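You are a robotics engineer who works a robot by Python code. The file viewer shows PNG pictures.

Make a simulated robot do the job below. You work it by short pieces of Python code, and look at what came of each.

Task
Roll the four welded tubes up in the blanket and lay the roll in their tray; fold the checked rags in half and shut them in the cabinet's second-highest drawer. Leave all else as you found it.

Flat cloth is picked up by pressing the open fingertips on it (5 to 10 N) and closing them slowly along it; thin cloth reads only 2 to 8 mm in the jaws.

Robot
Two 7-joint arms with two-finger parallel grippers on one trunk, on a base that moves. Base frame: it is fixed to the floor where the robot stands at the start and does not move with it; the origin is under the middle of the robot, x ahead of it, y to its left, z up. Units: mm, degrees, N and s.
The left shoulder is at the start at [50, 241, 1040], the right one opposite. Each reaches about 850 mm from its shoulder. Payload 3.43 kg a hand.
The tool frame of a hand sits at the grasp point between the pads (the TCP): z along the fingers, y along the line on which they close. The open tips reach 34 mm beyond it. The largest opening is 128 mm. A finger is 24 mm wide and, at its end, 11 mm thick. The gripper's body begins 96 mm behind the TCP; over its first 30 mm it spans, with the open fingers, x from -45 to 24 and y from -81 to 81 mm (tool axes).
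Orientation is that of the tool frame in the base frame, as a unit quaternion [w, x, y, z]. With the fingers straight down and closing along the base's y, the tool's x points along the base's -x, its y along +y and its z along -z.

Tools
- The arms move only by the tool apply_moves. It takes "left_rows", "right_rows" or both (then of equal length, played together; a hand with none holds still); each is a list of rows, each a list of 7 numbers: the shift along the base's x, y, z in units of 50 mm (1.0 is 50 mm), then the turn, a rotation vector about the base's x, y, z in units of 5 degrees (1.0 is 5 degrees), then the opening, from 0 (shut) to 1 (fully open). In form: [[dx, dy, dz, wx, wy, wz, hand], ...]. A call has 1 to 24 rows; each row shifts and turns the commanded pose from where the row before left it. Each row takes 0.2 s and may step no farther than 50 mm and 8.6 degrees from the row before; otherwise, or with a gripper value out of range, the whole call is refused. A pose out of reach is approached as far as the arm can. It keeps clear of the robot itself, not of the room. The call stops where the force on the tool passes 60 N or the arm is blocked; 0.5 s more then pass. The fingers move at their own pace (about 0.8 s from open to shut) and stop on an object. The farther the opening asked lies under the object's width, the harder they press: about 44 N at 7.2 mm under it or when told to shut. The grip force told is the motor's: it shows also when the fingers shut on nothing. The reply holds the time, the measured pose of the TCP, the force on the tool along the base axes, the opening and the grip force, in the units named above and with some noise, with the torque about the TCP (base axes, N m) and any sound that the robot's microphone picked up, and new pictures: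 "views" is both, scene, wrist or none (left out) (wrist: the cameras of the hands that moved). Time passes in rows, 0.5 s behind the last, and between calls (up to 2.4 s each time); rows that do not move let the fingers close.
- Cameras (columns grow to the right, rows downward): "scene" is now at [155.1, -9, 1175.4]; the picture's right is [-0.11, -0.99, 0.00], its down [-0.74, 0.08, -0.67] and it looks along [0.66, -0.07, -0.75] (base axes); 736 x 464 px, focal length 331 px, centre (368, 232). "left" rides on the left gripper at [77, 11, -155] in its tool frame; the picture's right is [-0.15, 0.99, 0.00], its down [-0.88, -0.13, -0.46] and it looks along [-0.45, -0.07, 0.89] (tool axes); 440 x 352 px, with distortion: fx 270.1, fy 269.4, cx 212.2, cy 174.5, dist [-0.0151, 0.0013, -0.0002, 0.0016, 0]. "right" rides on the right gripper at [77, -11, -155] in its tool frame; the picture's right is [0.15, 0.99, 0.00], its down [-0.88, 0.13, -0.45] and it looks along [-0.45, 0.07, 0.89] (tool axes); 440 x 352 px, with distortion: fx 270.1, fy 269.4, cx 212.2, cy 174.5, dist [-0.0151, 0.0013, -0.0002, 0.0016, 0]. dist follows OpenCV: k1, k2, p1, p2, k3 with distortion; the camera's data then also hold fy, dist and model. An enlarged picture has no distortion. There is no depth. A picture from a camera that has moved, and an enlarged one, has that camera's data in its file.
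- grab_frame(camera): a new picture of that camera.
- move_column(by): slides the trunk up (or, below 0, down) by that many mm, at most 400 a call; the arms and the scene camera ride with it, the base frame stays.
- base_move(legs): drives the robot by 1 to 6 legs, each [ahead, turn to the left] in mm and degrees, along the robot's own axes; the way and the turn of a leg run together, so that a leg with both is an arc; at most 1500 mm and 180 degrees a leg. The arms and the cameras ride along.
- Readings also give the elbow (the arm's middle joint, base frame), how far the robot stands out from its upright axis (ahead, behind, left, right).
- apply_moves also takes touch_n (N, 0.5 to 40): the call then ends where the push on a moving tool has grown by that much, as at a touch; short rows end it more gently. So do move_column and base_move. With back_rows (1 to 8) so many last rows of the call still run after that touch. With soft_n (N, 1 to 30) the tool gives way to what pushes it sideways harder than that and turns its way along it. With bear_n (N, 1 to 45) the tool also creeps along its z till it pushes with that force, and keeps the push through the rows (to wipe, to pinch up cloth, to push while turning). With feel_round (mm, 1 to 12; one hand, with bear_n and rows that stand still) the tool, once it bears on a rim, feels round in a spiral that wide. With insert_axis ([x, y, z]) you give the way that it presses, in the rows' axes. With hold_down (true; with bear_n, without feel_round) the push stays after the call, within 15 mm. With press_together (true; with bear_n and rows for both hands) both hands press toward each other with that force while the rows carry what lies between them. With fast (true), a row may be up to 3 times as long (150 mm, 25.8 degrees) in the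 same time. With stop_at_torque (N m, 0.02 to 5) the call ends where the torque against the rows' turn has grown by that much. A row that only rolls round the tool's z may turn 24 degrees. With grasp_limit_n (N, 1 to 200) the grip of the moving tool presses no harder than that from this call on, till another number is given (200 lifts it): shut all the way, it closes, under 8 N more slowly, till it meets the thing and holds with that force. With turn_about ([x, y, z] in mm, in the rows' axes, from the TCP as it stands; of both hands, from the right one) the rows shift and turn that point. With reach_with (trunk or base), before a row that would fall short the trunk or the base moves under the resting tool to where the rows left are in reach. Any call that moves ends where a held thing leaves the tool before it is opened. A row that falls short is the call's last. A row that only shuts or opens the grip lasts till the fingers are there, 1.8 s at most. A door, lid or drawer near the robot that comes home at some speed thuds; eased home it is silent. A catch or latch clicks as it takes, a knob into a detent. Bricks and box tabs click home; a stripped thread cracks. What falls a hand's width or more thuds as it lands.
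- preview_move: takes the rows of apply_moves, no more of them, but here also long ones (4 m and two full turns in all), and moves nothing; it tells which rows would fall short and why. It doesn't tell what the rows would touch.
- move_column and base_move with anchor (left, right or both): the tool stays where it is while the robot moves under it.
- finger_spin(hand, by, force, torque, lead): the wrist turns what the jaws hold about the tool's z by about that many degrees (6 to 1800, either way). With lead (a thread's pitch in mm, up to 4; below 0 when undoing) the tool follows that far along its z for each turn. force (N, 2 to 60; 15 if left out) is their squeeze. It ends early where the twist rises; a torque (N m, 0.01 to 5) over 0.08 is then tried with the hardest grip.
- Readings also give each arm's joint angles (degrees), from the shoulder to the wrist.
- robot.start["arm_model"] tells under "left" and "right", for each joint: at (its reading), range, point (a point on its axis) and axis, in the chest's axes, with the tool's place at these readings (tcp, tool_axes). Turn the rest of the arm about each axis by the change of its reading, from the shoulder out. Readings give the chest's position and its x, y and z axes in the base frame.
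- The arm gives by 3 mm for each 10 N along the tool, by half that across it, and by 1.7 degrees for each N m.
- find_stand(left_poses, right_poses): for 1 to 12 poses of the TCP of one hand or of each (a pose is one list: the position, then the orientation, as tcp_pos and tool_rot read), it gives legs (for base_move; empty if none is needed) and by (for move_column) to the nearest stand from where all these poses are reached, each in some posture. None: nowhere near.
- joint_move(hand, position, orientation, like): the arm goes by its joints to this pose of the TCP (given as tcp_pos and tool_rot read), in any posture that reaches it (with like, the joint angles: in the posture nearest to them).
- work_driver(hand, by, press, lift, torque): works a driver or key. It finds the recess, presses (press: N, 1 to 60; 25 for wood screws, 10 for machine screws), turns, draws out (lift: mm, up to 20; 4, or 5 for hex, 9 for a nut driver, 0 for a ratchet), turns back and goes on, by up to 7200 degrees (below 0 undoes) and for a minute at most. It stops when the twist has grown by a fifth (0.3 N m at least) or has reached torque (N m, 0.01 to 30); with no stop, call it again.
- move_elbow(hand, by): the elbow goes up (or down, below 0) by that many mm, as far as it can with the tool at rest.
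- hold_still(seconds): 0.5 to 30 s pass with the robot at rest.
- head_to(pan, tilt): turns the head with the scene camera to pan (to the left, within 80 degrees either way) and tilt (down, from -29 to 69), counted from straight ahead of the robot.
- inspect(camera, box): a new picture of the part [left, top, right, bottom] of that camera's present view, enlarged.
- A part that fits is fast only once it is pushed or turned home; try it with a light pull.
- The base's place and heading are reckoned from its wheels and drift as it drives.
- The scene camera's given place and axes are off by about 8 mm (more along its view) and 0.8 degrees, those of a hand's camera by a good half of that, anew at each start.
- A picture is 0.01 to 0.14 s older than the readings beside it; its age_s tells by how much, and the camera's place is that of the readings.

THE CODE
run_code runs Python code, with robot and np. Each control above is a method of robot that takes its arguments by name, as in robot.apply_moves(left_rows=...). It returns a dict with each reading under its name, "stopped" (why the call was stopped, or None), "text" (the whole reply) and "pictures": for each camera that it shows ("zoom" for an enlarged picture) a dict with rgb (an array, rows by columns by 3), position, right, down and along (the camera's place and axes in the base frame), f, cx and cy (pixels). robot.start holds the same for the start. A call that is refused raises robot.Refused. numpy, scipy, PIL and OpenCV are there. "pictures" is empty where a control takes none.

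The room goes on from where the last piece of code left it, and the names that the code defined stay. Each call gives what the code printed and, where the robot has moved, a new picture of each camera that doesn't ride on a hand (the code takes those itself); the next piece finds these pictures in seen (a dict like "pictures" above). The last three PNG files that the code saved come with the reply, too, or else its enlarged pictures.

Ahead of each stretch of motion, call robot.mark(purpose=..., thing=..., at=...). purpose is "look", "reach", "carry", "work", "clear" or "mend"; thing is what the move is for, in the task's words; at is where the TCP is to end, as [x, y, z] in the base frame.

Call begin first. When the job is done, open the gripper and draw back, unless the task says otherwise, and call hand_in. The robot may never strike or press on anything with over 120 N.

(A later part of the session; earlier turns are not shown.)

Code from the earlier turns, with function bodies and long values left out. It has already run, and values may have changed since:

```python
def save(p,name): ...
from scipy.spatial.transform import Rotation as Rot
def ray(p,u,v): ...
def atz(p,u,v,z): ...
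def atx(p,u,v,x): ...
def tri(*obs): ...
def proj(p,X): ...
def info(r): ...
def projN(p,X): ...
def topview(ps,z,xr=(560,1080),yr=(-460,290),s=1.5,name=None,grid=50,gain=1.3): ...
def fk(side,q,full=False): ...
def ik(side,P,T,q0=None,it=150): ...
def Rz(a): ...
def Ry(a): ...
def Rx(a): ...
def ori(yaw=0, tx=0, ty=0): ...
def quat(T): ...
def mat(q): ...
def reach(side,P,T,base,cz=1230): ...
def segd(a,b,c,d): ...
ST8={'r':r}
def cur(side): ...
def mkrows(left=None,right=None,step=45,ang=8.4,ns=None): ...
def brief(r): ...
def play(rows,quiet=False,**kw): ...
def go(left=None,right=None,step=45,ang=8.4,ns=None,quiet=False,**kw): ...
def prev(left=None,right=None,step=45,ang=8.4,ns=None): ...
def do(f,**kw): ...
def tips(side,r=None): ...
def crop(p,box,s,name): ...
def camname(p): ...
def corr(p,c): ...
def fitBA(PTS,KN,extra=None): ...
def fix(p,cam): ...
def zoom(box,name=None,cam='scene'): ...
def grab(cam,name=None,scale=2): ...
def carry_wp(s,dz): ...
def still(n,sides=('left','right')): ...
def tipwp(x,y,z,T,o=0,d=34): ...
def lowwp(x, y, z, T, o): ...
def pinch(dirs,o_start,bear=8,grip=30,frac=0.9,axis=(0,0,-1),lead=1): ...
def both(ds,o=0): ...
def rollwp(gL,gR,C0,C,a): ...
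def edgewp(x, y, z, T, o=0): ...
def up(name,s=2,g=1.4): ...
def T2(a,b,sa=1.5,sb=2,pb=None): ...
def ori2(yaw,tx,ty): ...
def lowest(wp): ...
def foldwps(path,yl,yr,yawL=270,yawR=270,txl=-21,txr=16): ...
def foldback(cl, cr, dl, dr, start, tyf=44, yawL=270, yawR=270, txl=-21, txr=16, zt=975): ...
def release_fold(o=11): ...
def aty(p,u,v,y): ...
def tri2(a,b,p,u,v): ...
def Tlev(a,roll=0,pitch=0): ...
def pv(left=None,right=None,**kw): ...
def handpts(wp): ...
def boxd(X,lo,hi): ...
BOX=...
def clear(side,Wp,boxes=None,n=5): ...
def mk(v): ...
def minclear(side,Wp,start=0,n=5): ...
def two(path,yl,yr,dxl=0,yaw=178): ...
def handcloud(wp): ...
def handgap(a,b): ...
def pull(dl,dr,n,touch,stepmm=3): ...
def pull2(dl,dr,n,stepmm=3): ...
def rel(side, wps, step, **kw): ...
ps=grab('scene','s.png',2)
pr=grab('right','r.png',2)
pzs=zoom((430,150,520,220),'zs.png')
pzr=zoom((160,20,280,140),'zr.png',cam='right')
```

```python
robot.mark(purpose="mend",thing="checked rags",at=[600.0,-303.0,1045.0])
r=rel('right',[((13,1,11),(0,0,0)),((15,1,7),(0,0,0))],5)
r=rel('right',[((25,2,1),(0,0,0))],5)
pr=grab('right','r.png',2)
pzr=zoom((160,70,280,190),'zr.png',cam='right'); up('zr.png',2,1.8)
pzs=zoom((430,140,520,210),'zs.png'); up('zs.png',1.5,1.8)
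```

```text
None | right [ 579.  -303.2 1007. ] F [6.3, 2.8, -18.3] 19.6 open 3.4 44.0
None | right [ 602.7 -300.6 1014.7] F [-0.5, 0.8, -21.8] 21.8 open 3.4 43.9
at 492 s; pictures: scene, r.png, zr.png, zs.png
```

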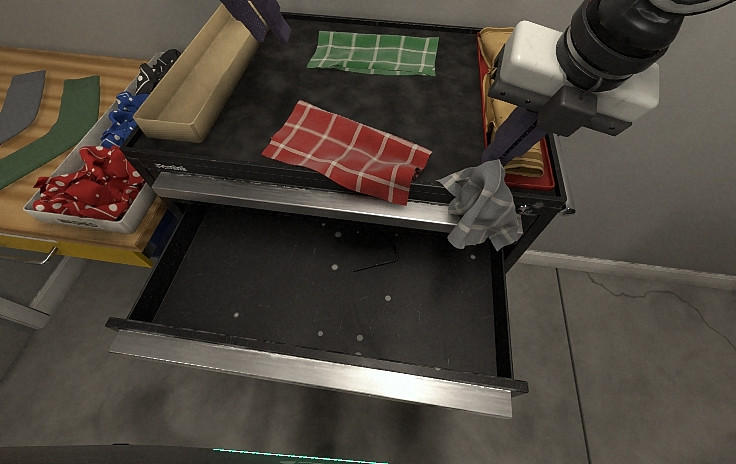

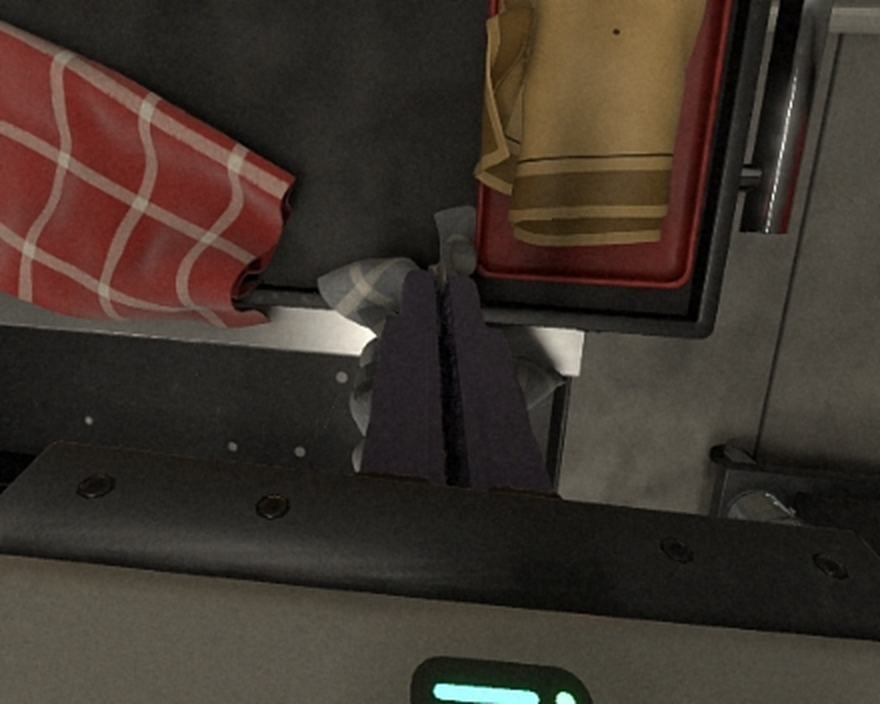

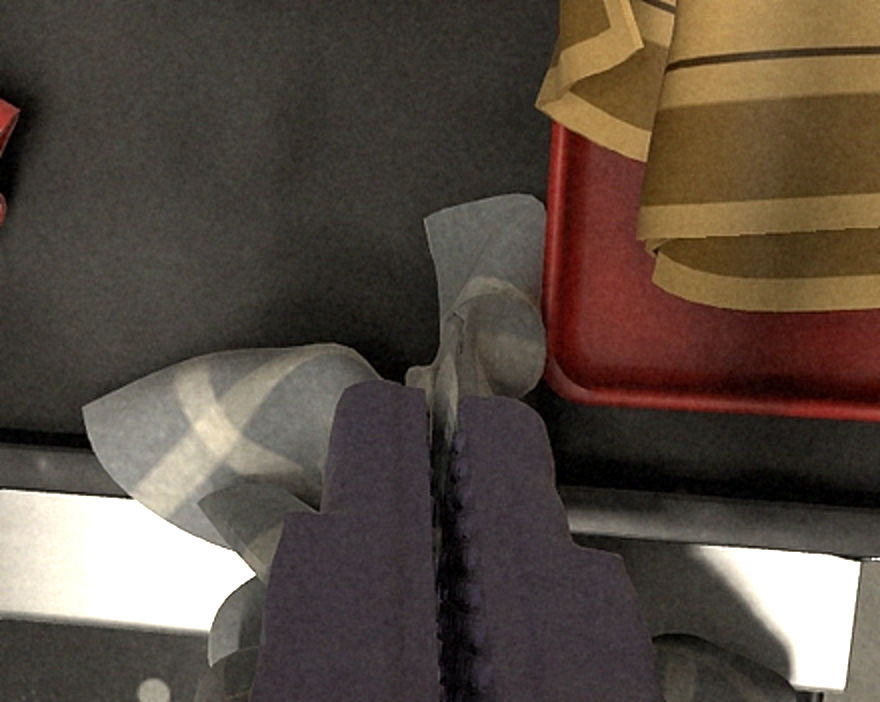

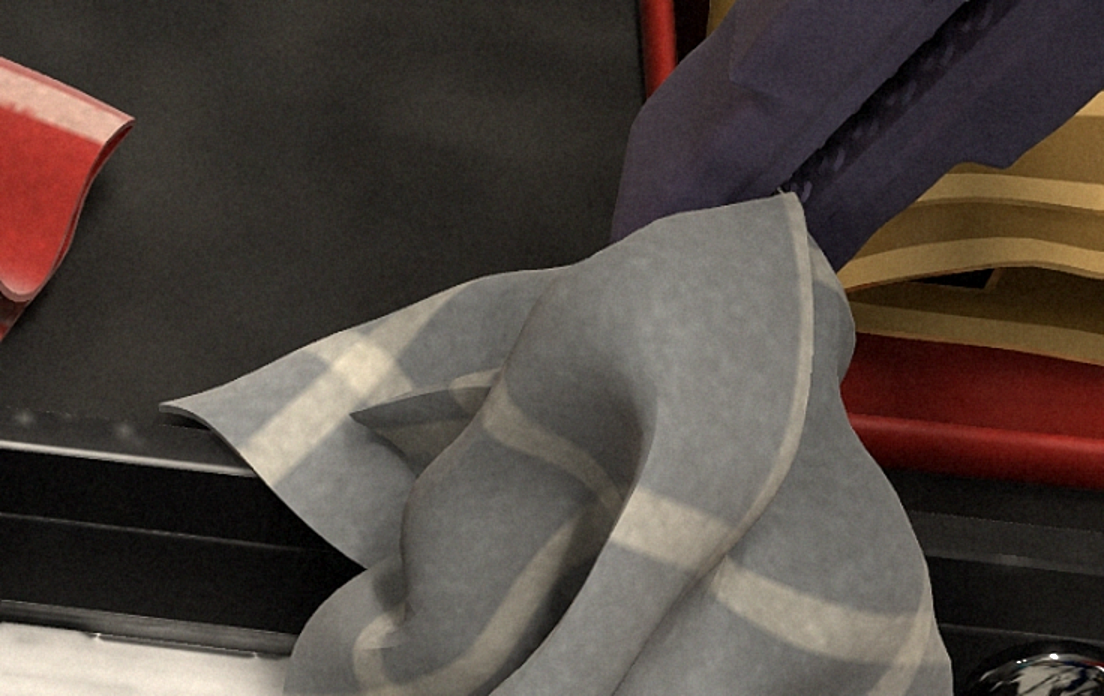

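```python
r=rel('right',[((-6,0,26),(0,0,0))],2.0,touch_n=32)
print(r['text'][:600])
```

```text
None | right [ 600.9 -301.9 1027.6] F [7.5, 3.2, -45.7] 46.4 open 3.4 43.8
time: 495.2
left_tcp_pos: [748.2, 34.0, 1102.1]
left_tool_rot: [0.066, 0.965, -0.088, 0.236]
left_force: [0.3, 2.5, 0.7]
left_moment: [-0.29, 0.24, -0.17]
left_opening: 29.8
left_grasp_force: 0.0
left_joint angles: [95.7, 37.5, -84.4, 79.2, -96.3, 72.6, 29.4]
left_elbow: [397.0, 246.0, 1260.0]
right_tcp_pos: [592.3, -306.3, 1060.2]
right_tool_rot: [-0.073, 0.988, -0.064, 0.124]
right_force: [7.5, 3.2, -45.7]
right_moment: [-0.36, 0.07, -0.1]
right_opening: 3.4
right_grasp_force: 43.8
right_joint angles: [93.9, 44.7, -83.9, 113.7, 84.1, -85.2, -100.3]
right_elbow: [419.0, -614.0, 1250.0]
right
at 495 s; pictures: scene
```

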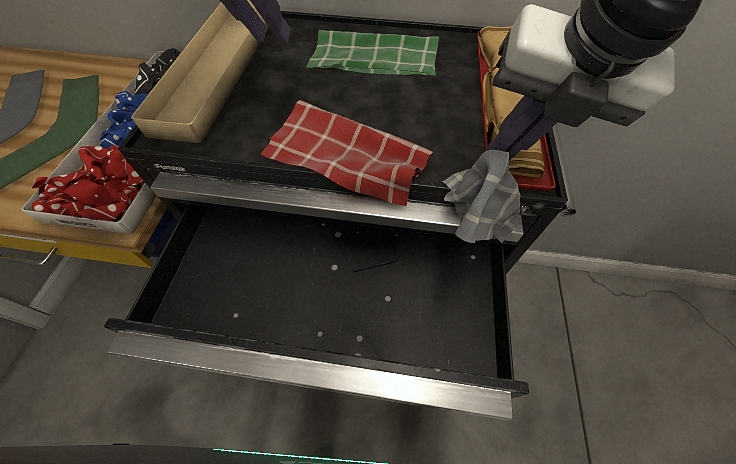

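```python
robot.mark(purpose="mend",thing="checked rags",at=[570.0,-395.0,1011.0])
r=rel('right',[((-2,-20,-32),(0,0,0)),((-8,-14,-18),(0,0,0)),((-4,-8,-10),(0,0,0))],9)
pzr=zoom((130,50,290,210),'zr.png',cam='right'); up('zr.png',2,1.8)
```

```text
None | right [ 586.  -338.8  991.6] F [2.9, 5.7, 0.3] 6.4 open 3.4 44.0
at 498 s; pictures: scene, zr.png
```

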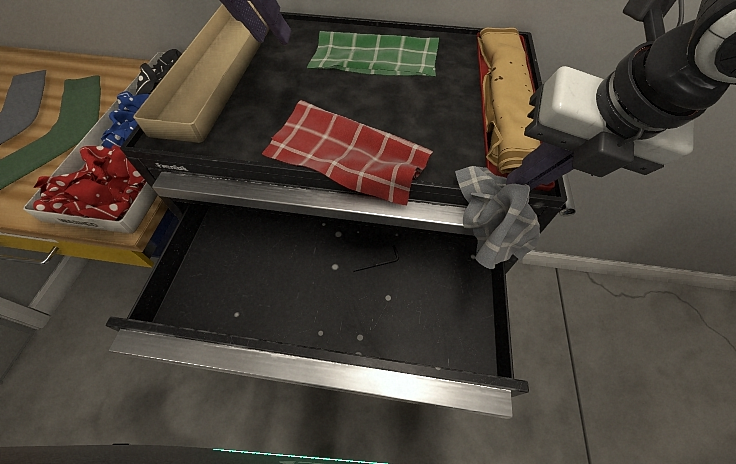

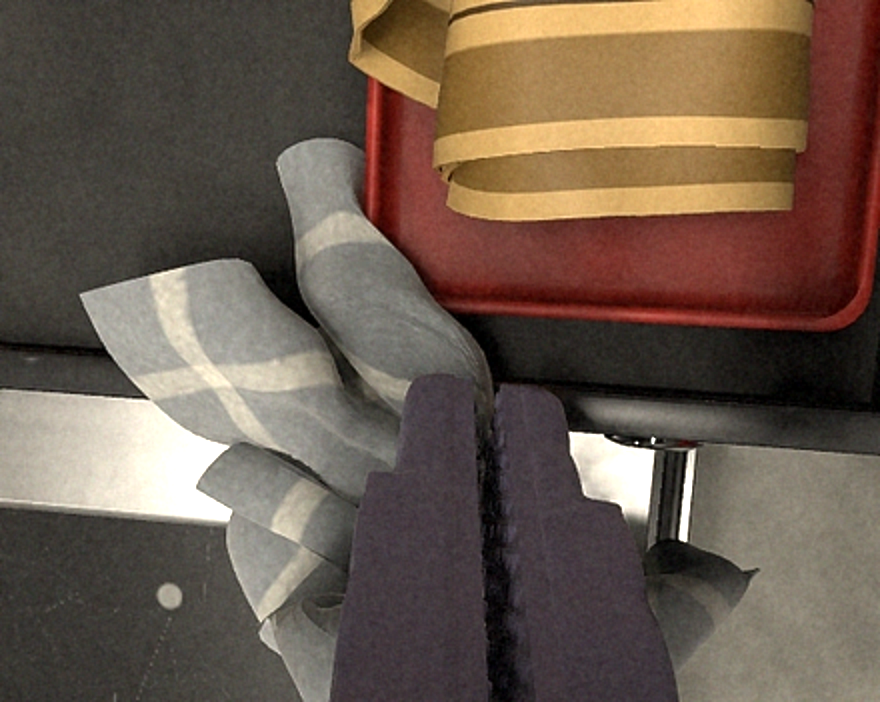

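```python
r=rel('right',[((-8,-8,-13),(0,0,0))],6)
r=rel('right',[((-12,-44,0),(0,0,0))],2.5,touch_n=40)
pzr=zoom((130,50,290,210),'zr.png',cam='right'); up('zr.png',2,1.8)
```

```text
None | right [ 580.6 -343.8  983.3] F [5.0, 11.4, 5.2] 13.5 open 4.1 43.9
None | right [ 577.4 -373.1  981.7] F [24.3, 38.8, -5.5] 46.1 open 4.1 44.1
at 504 s; pictures: scene, zr.png
```

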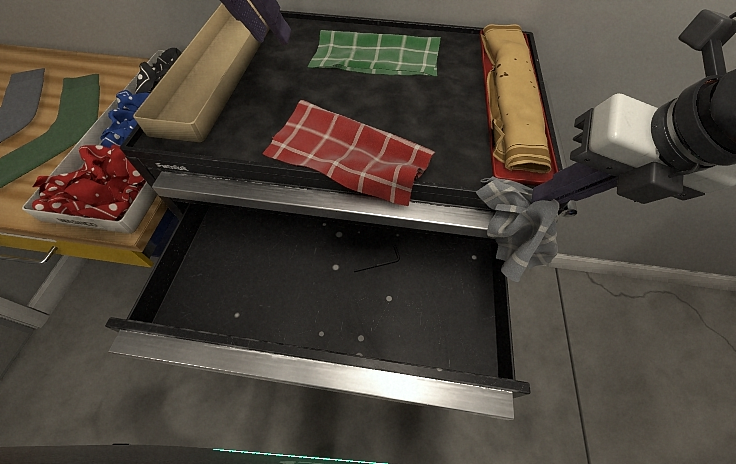

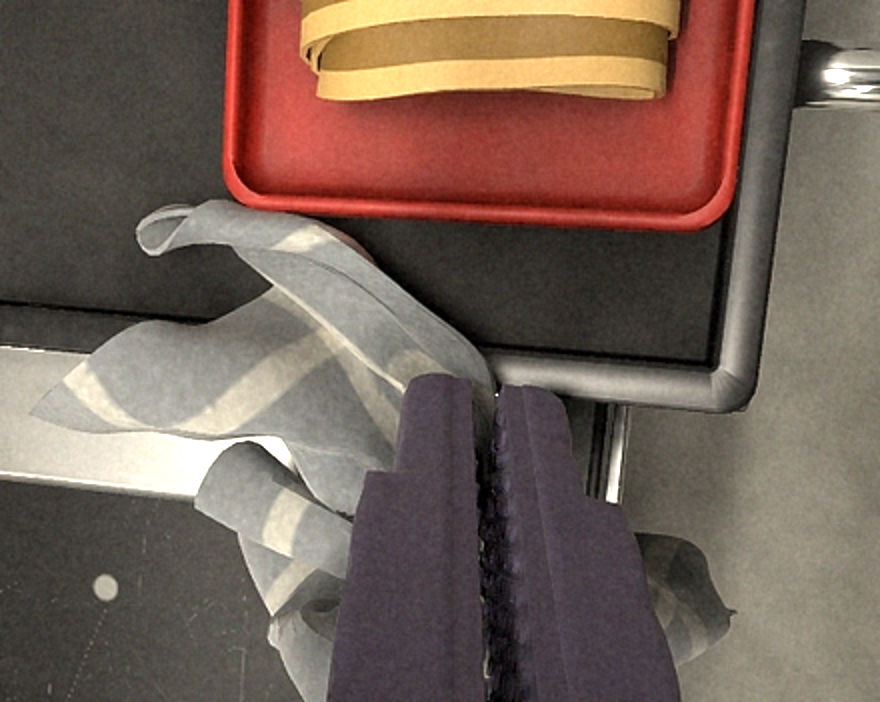

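```python
for nm,(u,v,z) in dict(conv=(270,290,960),stripe=(310,240,968),trayNL=(228,195,975),trayNR=(735,222,975),rimin=(600,355,962),rimin2=(60,303,962),rimR=(715,300,962)).items():
    print(nm,np.round(atz(pzr,u/2,v/2,z),1))
ps=grab('scene','s.png',2)
```

```text
conv [ 602.9 -325.4  960. ]
stripe [ 612.2 -335.9  968. ]
trayNL [ 618.8 -321.9  975. ]
trayNR [ 618.1 -414.   975. ]
rimin [ 594.4 -392.   962. ]
rimin2 [ 597.6 -281.   962. ]
rimR [ 605.8 -412.1  962. ]
at 504 s; pictures: s.png
```

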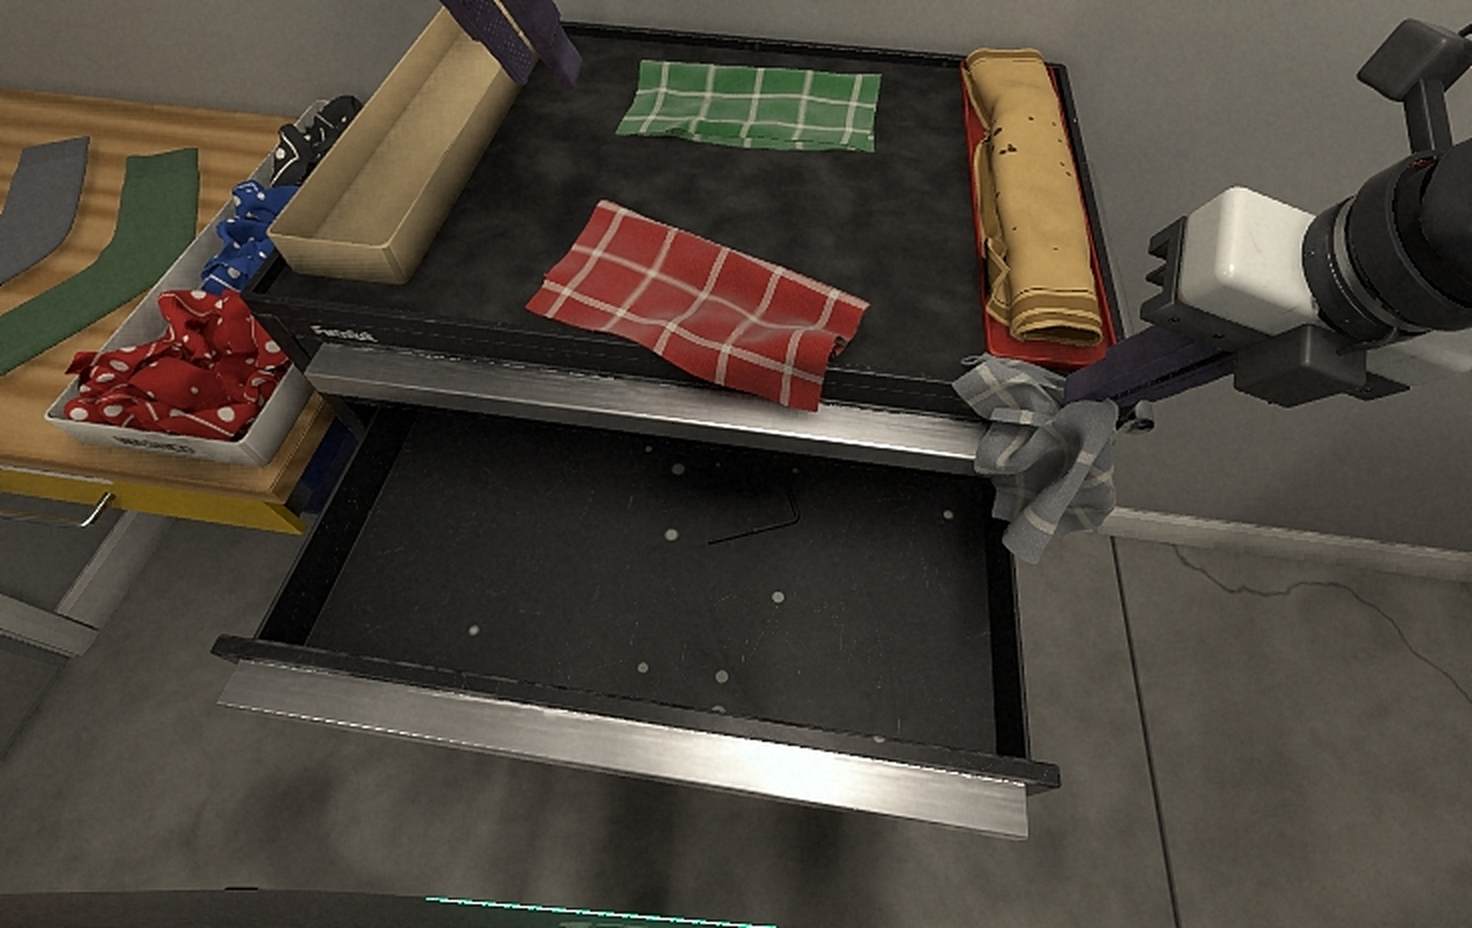

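```python
r=rel('right',[((0,-36,2),(0,0,0))],2.5,touch_n=11)
pzr=zoom((130,50,290,210),'zr.png',cam='right'); up('zr.png',2,1.8)
```

```text
None | right [ 576.4 -406.5  982.3] F [25.6, 41.0, -6.9] 48.8 open 4.1 43.2
at 508 s; pictures: scene, zr.png
```

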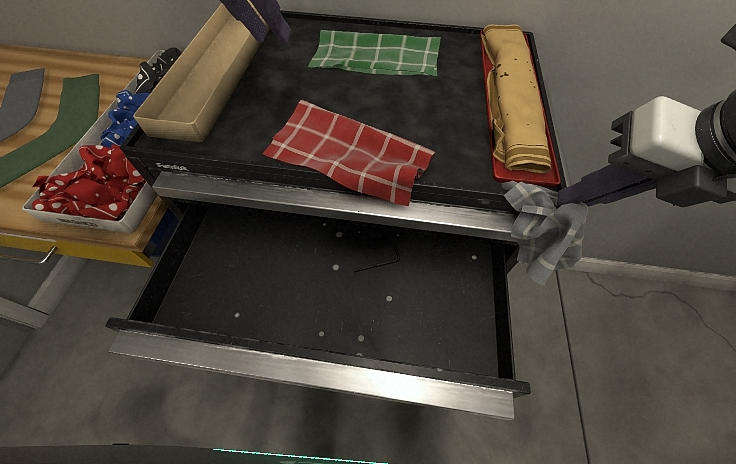

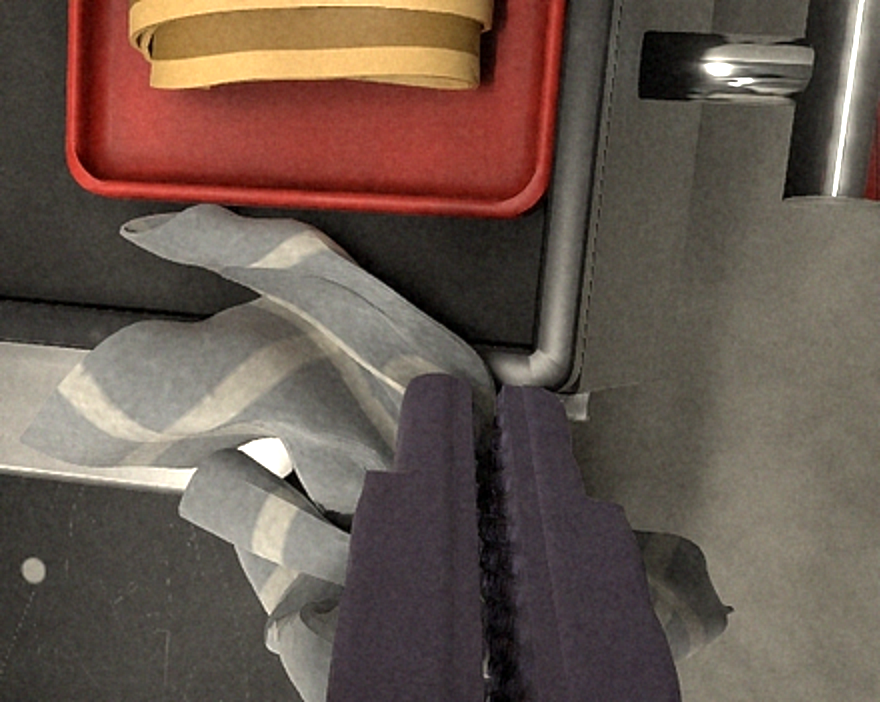

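```python
robot.mark(purpose="mend",thing="checked rags",at=[575.0,-360.0,1075.0])
r=rel('right',[((6,22,19),(0,0,0)),((8,25,20),(0,0,0)),((3,25,8),(0,0,0))],8)
F=float(np.linalg.norm(r['right_force']))
r=rel('right',[((-8,0,36),(0,0,0))],2.5,touch_n=float(np.clip(55-F,5,40)))
pzr=zoom((130,50,290,210),'zr.png',cam='right'); up('zr.png',2,1.8)
```

```text
None | right [ 582.6 -358.5 1019.6] F [3.9, 3.5, -12.6] 13.6 open 3.2 44.3
stopped in row 15 (right hand): the force on the tool changed by as much as was asked; the commanded pose now lies on the row's line, as far along as the tool got | right [ 580.4 -358.  1028. ] F [8.5, 2.7, -24.2] 25.8 open 3.4 43.7
at 515 s; pictures: scene, zr.png
```

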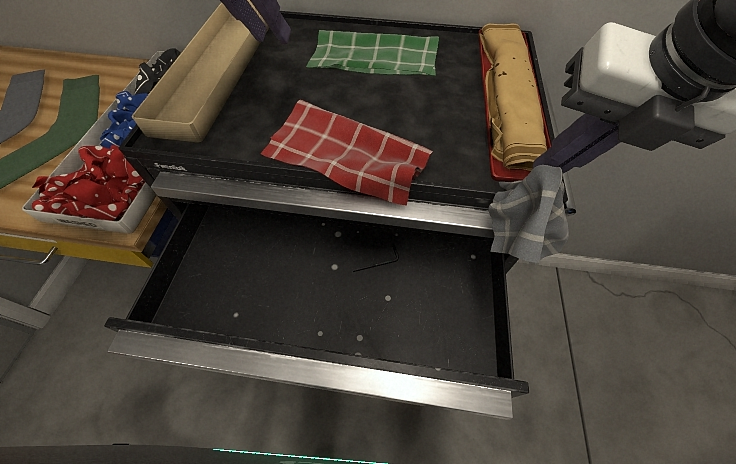

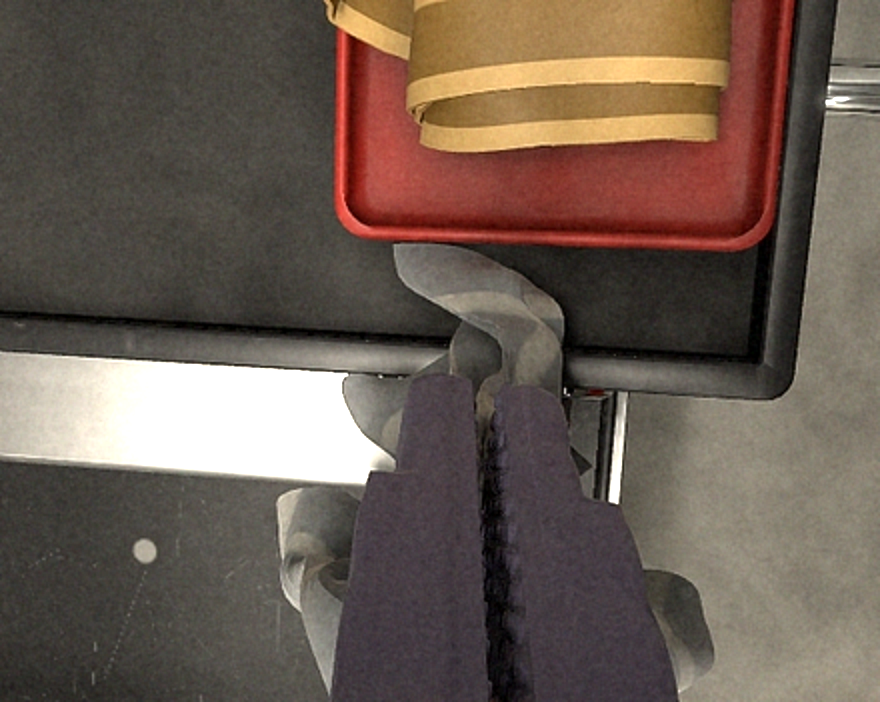

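```python
robot.mark(purpose="mend",thing="checked rags",at=[505.0,-360.0,1050.0])
r=rel('right',[((-26,0,-12),(0,0,0)),((-22,1,-22),(0,0,0))],8)
F=float(np.linalg.norm(r['right_force']))
d=(48-F)/1.3
r=rel('right',[((-d*0.8,0,d*0.6),(0,0,0))],3)
pzr=zoom((130,10,290,170),'zr.png',cam='right'); up('zr.png',2,1.8)
```

```text
None | right [ 547.1 -357.4 1003.3] F [28.9, 2.8, -15.5] 32.9 open 3.2 44.0
None | right [ 544.9 -357.3 1005.7] F [43.0, 6.8, -26.9] 51.2 open 3.2 44.1
at 519 s; pictures: scene, zr.png
```

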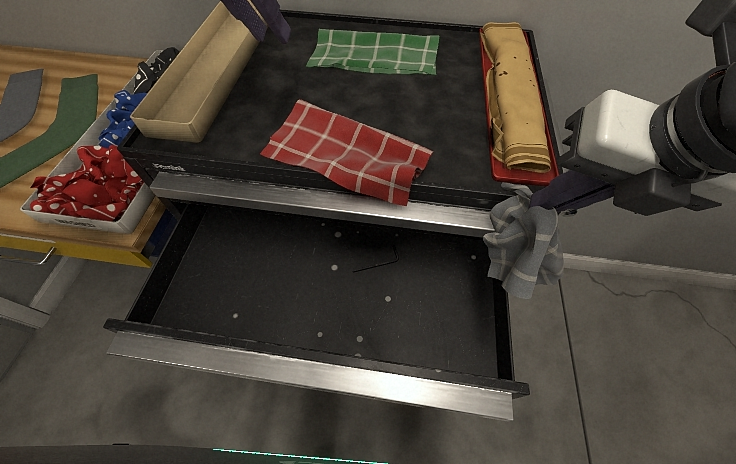

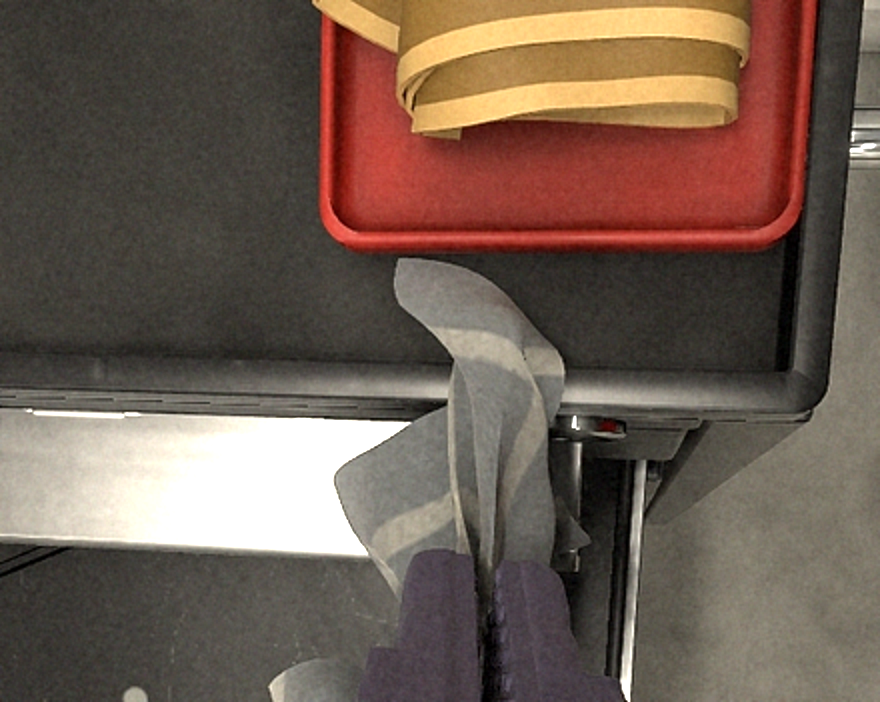

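```python
r=rel('right',[((1,22,-1),(0,0,0)),((-1,-22,1),(0,0,0)),((1,-22,-1),(0,0,0)),((-1,22,1),(0,0,0))],6)
if r['stopped'] is None:
    r=rel('right',[((10,0,12),(0,0,0)),((13,0,10),(0,0,0))],5)
pzr=zoom((130,30,290,190),'zr.png',cam='right'); up('zr.png',2,1.8)
```

```text
None | right [ 543.4 -357.9 1006.3] F [41.3, 4.7, -25.4] 48.7 open 3.2 43.7
None | right [ 555.7 -358.  1019.4] F [25.2, 6.7, -34.8] 43.5 open 3.2 44.1
at 525 s; pictures: scene, zr.png
```

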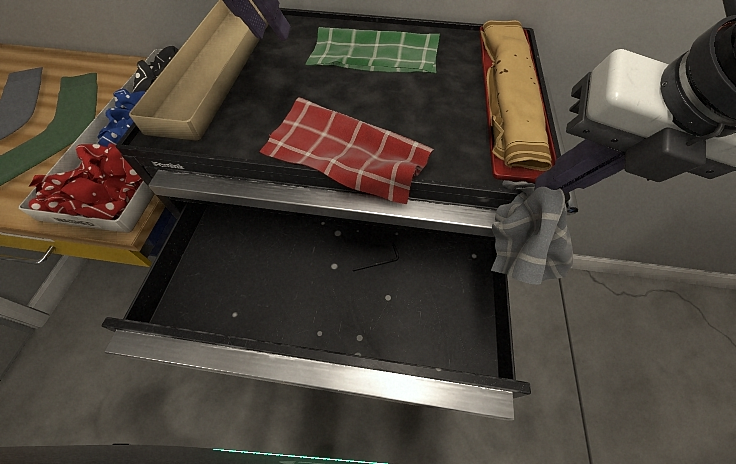

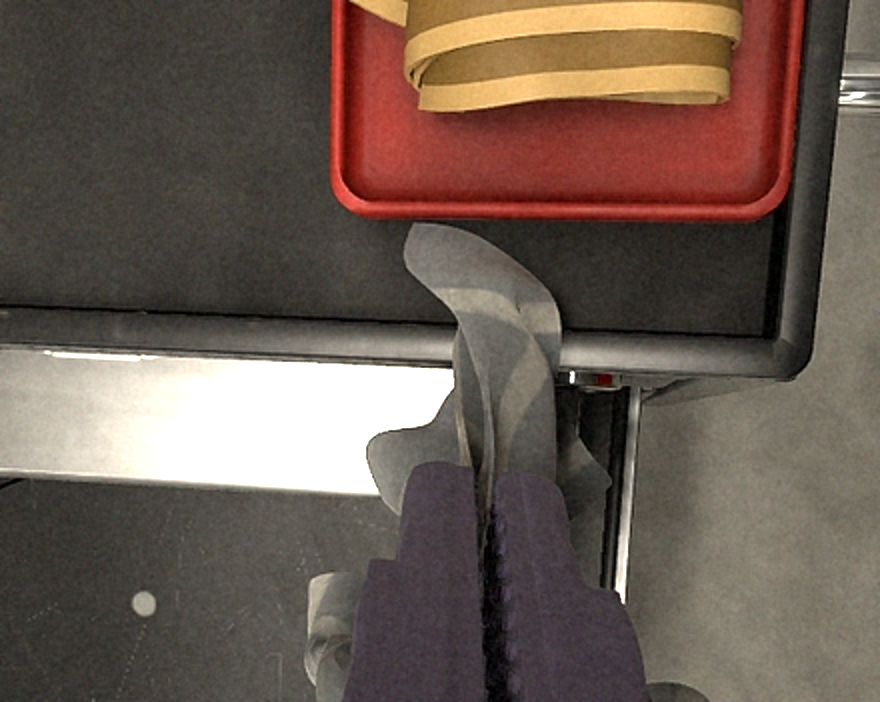

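```python
robot.mark(purpose="mend",thing="checked rags",at=[500.0,-362.0,995.0])
r=rel('right',[((-16,0,-29),(0,0,0)),((-8,0,-24),(0,0,0))],7)
if np.linalg.norm(r['right_force'])<45:
    r=rel('right',[((0,0,-20),(0,0,0))],7)
pzr=zoom((130,0,290,160),'zr.png',cam='right'); up('zr.png',2,1.8)
pzs=zoom((470,160,580,250),'zs.png'); up('zs.png',1.5,1.8)
```

```text
None | right [ 537.1 -357.3  984.4] F [28.1, 4.8, -3.1] 28.7 open 3.2 44.3
None | right [ 536.2 -356.8  968. ] F [26.9, 2.5, 6.2] 27.7 open 3.2 44.6
at 528 s; pictures: scene, zr.png, zs.png
```

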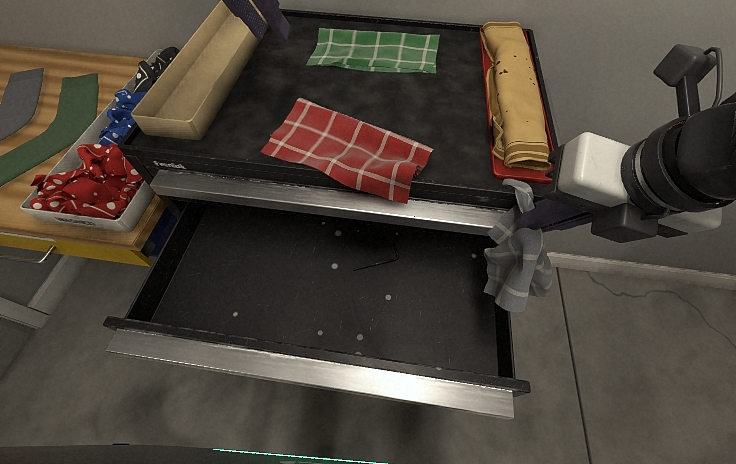

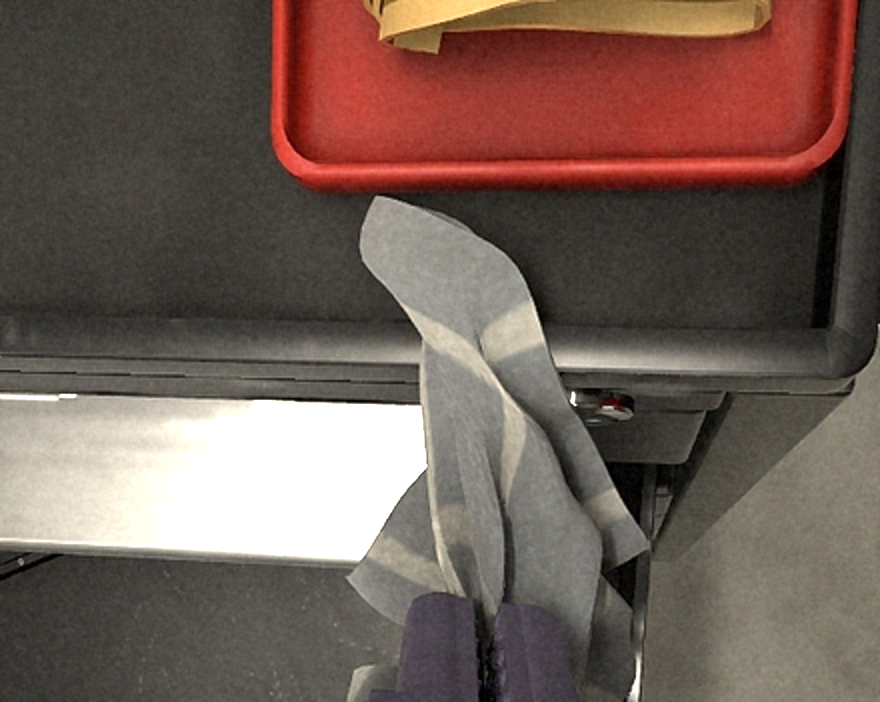

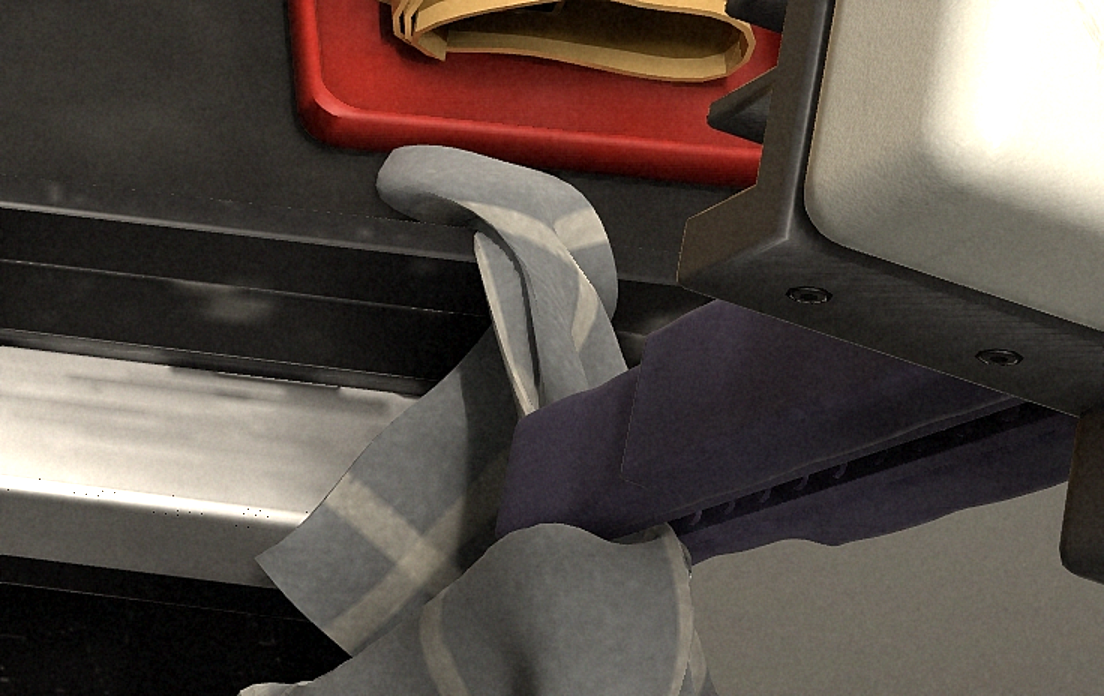

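```python
r=rel('right',[((-15,0,-2),(0,0,0))],3)
F=float(np.linalg.norm(r['right_force']))
if F<50:
    d=min(14,(55-F)/1.6)
    r=rel('right',[((-d,0,0),(0,0,0))],2)
pzr=zoom((130,0,290,160),'zr.png',cam='right'); up('zr.png',2,1.8)
pzs=zoom((470,160,580,250),'zs.png'); up('zs.png',1.5,1.8)
```

```text
None | right [ 532.7 -356.3  969. ] F [42.9, 7.0, 4.7] 43.7 open 3.2 43.8
None | right [ 530.4 -355.8  969. ] F [50.2, 7.6, 3.3] 50.9 open 3.2 44.3
at 531 s; pictures: scene, zr.png, zs.png
```

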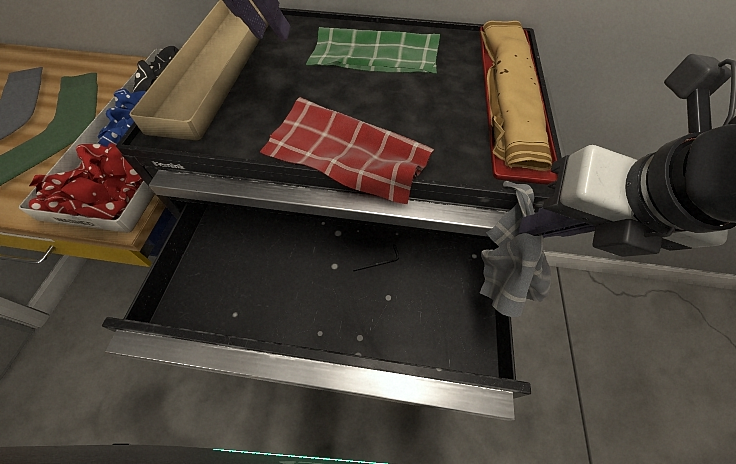

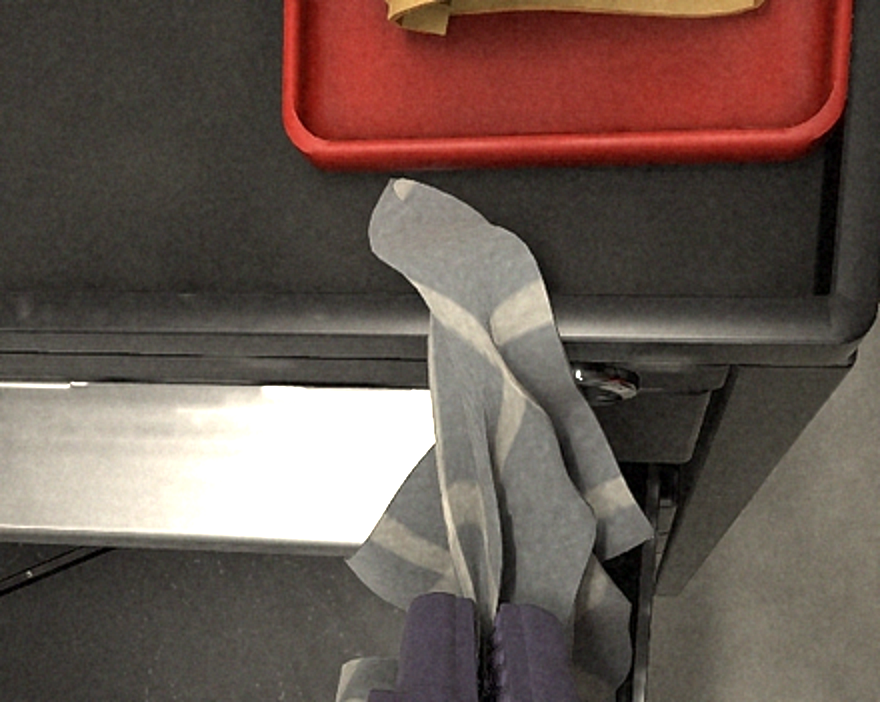

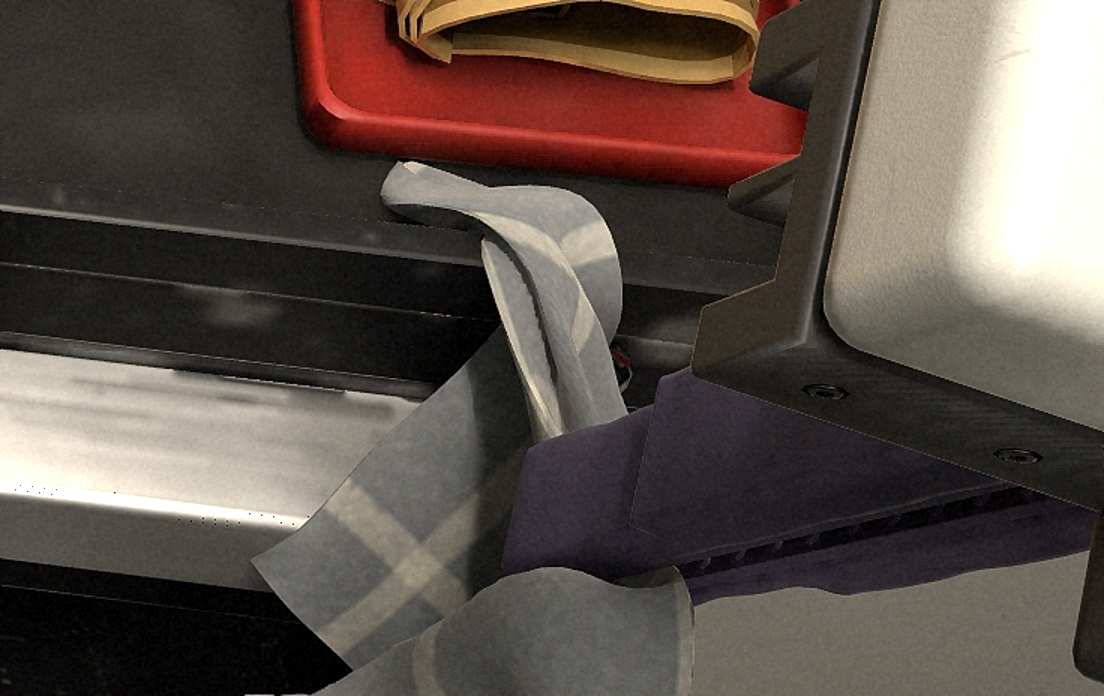

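```python
robot.mark(purpose="mend",thing="checked rags",at=[536.0,-361.0,1030.0])
r=rel('right',[((22,0,12),(0,0,0)),((12,0,22),(0,0,0))],10)
ps=grab('scene','s.png',2)
pzs=zoom((450,150,610,330),'zs.png'); up('zs.png',1.5,1.8)
print(BOX)
```

```text
None | right [ 538.7 -356.7  991.8] F [13.3, 3.0, -8.3] 16.0 open 3.2 43.8
{'cab': ([588, -432, 0], [1050, 252, 969]), 'h1': ([552, -372, 905], [600, 214, 930]), 'h2': ([316, -370, 808], [370, 214, 840]), 'h3': ([552, -372, 712], [600, 214, 740]), 'tray': ([618, -402, 960], [1025, -312, 1020]), 'bin': ([636, 133, 960], [1032, 240, 1002]), 'dR': ([350, -395, 745], [600, -370, 842]), 'dL': ([350, 210, 745], [600, 238, 842]), 'dF': ([350, -395, 745], [376, 238, 842])}
at 533 s; pictures: scene, s.png, zs.png
```

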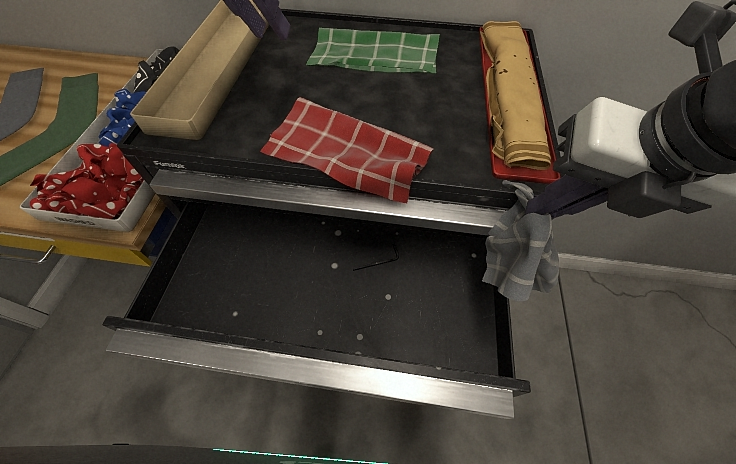

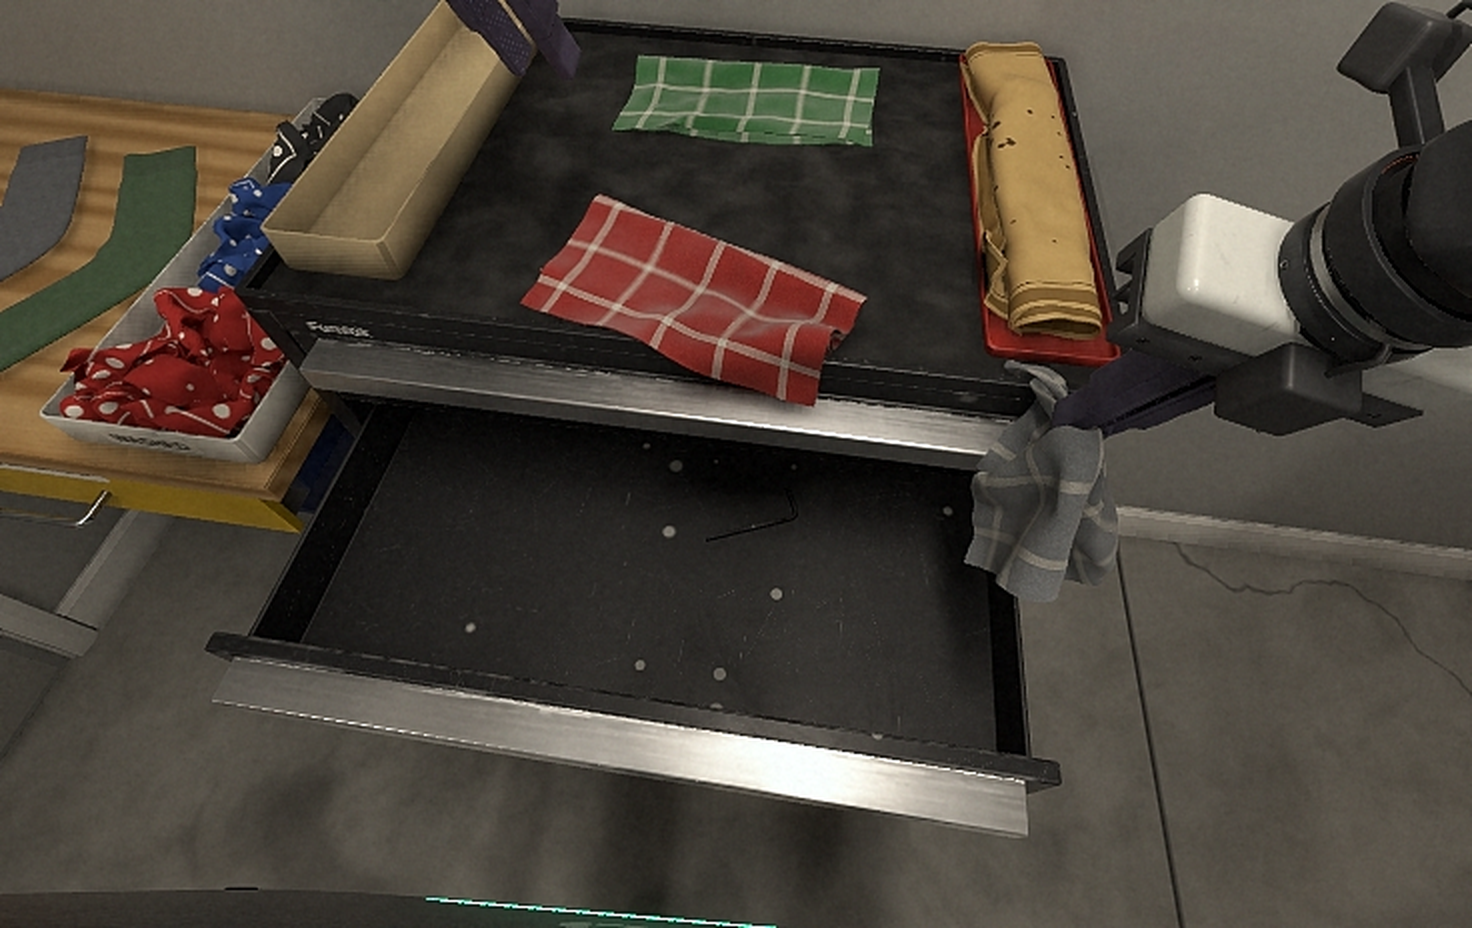

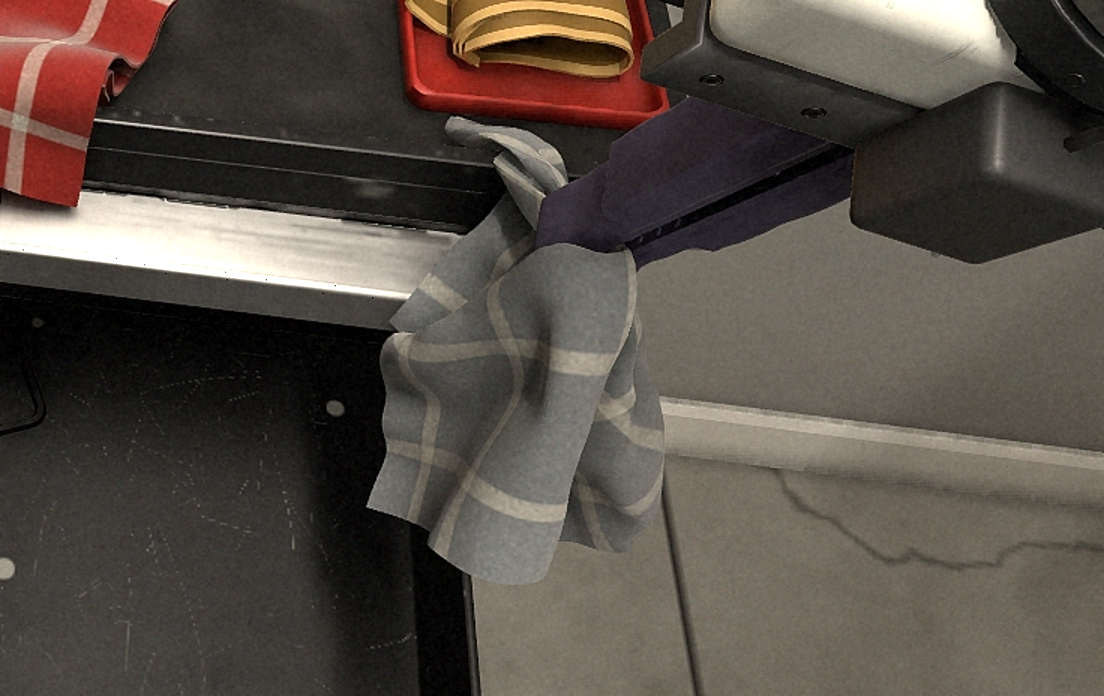

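```python
def Tzx(z,xh):
    z=np.array(z,float); z/=np.linalg.norm(z); x=np.array(xh,float); x-=z*(x@z); x/=np.linalg.norm(x)
    return np.c_[x,np.cross(z,x),z]
TLg=Tzx((0.35,-0.84,-0.42),(0,0,1))
zg=TLg[:,2]
tipg=np.array([520,-375,930.])
pre=tipg-110*zg
TLm=Rot.from_rotvec(0.5*Rot.from_matrix(TLg@cur('left')[1].T).as_rotvec()).as_matrix()@cur('left')[1]
WL=[tipwp(560,-140,1050,TLm,70),tipwp(*pre,TLg,100)]
print(pv(left=WL+[tipwp(*tipg,TLg,100)]))
clear('left',WL+[tipwp(*tipg,TLg,90)])
print([handgap(w,cur('right')) for w in WL+[tipwp(*tipg,TLg,90)]], pre)
```

```text
every row is in reach
[ 560. -140. 1050.] {}
[ 482. -283.  976.] {'cab': (40, 87), 'h1': (39, 77)}
[ 520. -375.  930.] {'cab': (14, 46), 'h1': (0, 17), 'tray': (48, 94)}
[127, 59, 20] [ 481.586 -282.807  976.096]
at 533 s; pictures: scene
```

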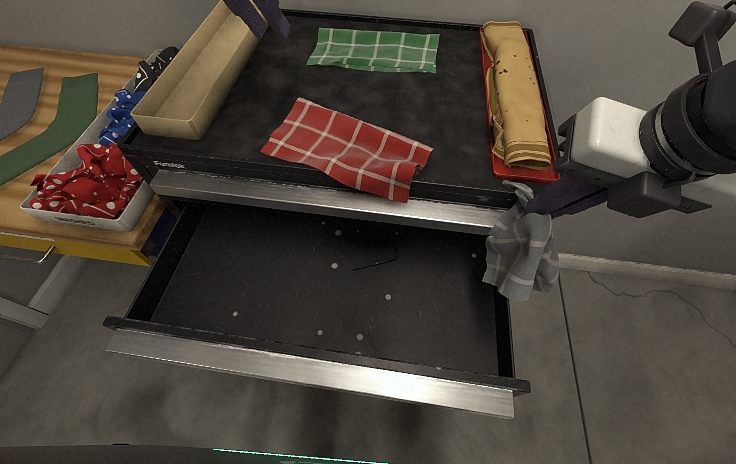

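```python
pre=np.array([465,-265,975.])
WL=[tipwp(560,-130,1050,TLm,60),tipwp(*pre,TLg,80)]
robot.mark(purpose="mend",thing="checked rags",at=[float(x) for x in WL[-1][0]])
r=go(left=WL,step=45)
pl=grab('left','l.png',2); up('l.png',1,1.6)
pzs=zoom((450,150,610,330),'zs.png'); up('zs.png',1.5,1.8)
```

```text
t=536.0 stop=None
 L P=[451.6, -235.8, 993.3] z=[ 0.35 -0.84 -0.41] x=[ 0.16 -0.38  0.91] F=[-2.0, 1.3, -0.4] open=80.6 grip=0.1 q=[54, 41, -87, 134, -157, 34, 38]
 R P=[528.6, -361.8, 1023.8] z=[ 0.3   0.14 -0.94] x=[ 0.95 -0.15  0.27] F=[13.6, 3.9, -6.9] open=3.2 grip=43.7 q=[90, 61, -86, 132, 78, -80, -98]
 base [116.8, -183.9, 2.8] chest z 1227
 >> left joints allow a turn about the tool's z of: [220.0, -200.0]
 >> stops so far: 2, the hardest at 62 N
at 536 s; pictures: scene, l.png, zs.png
```

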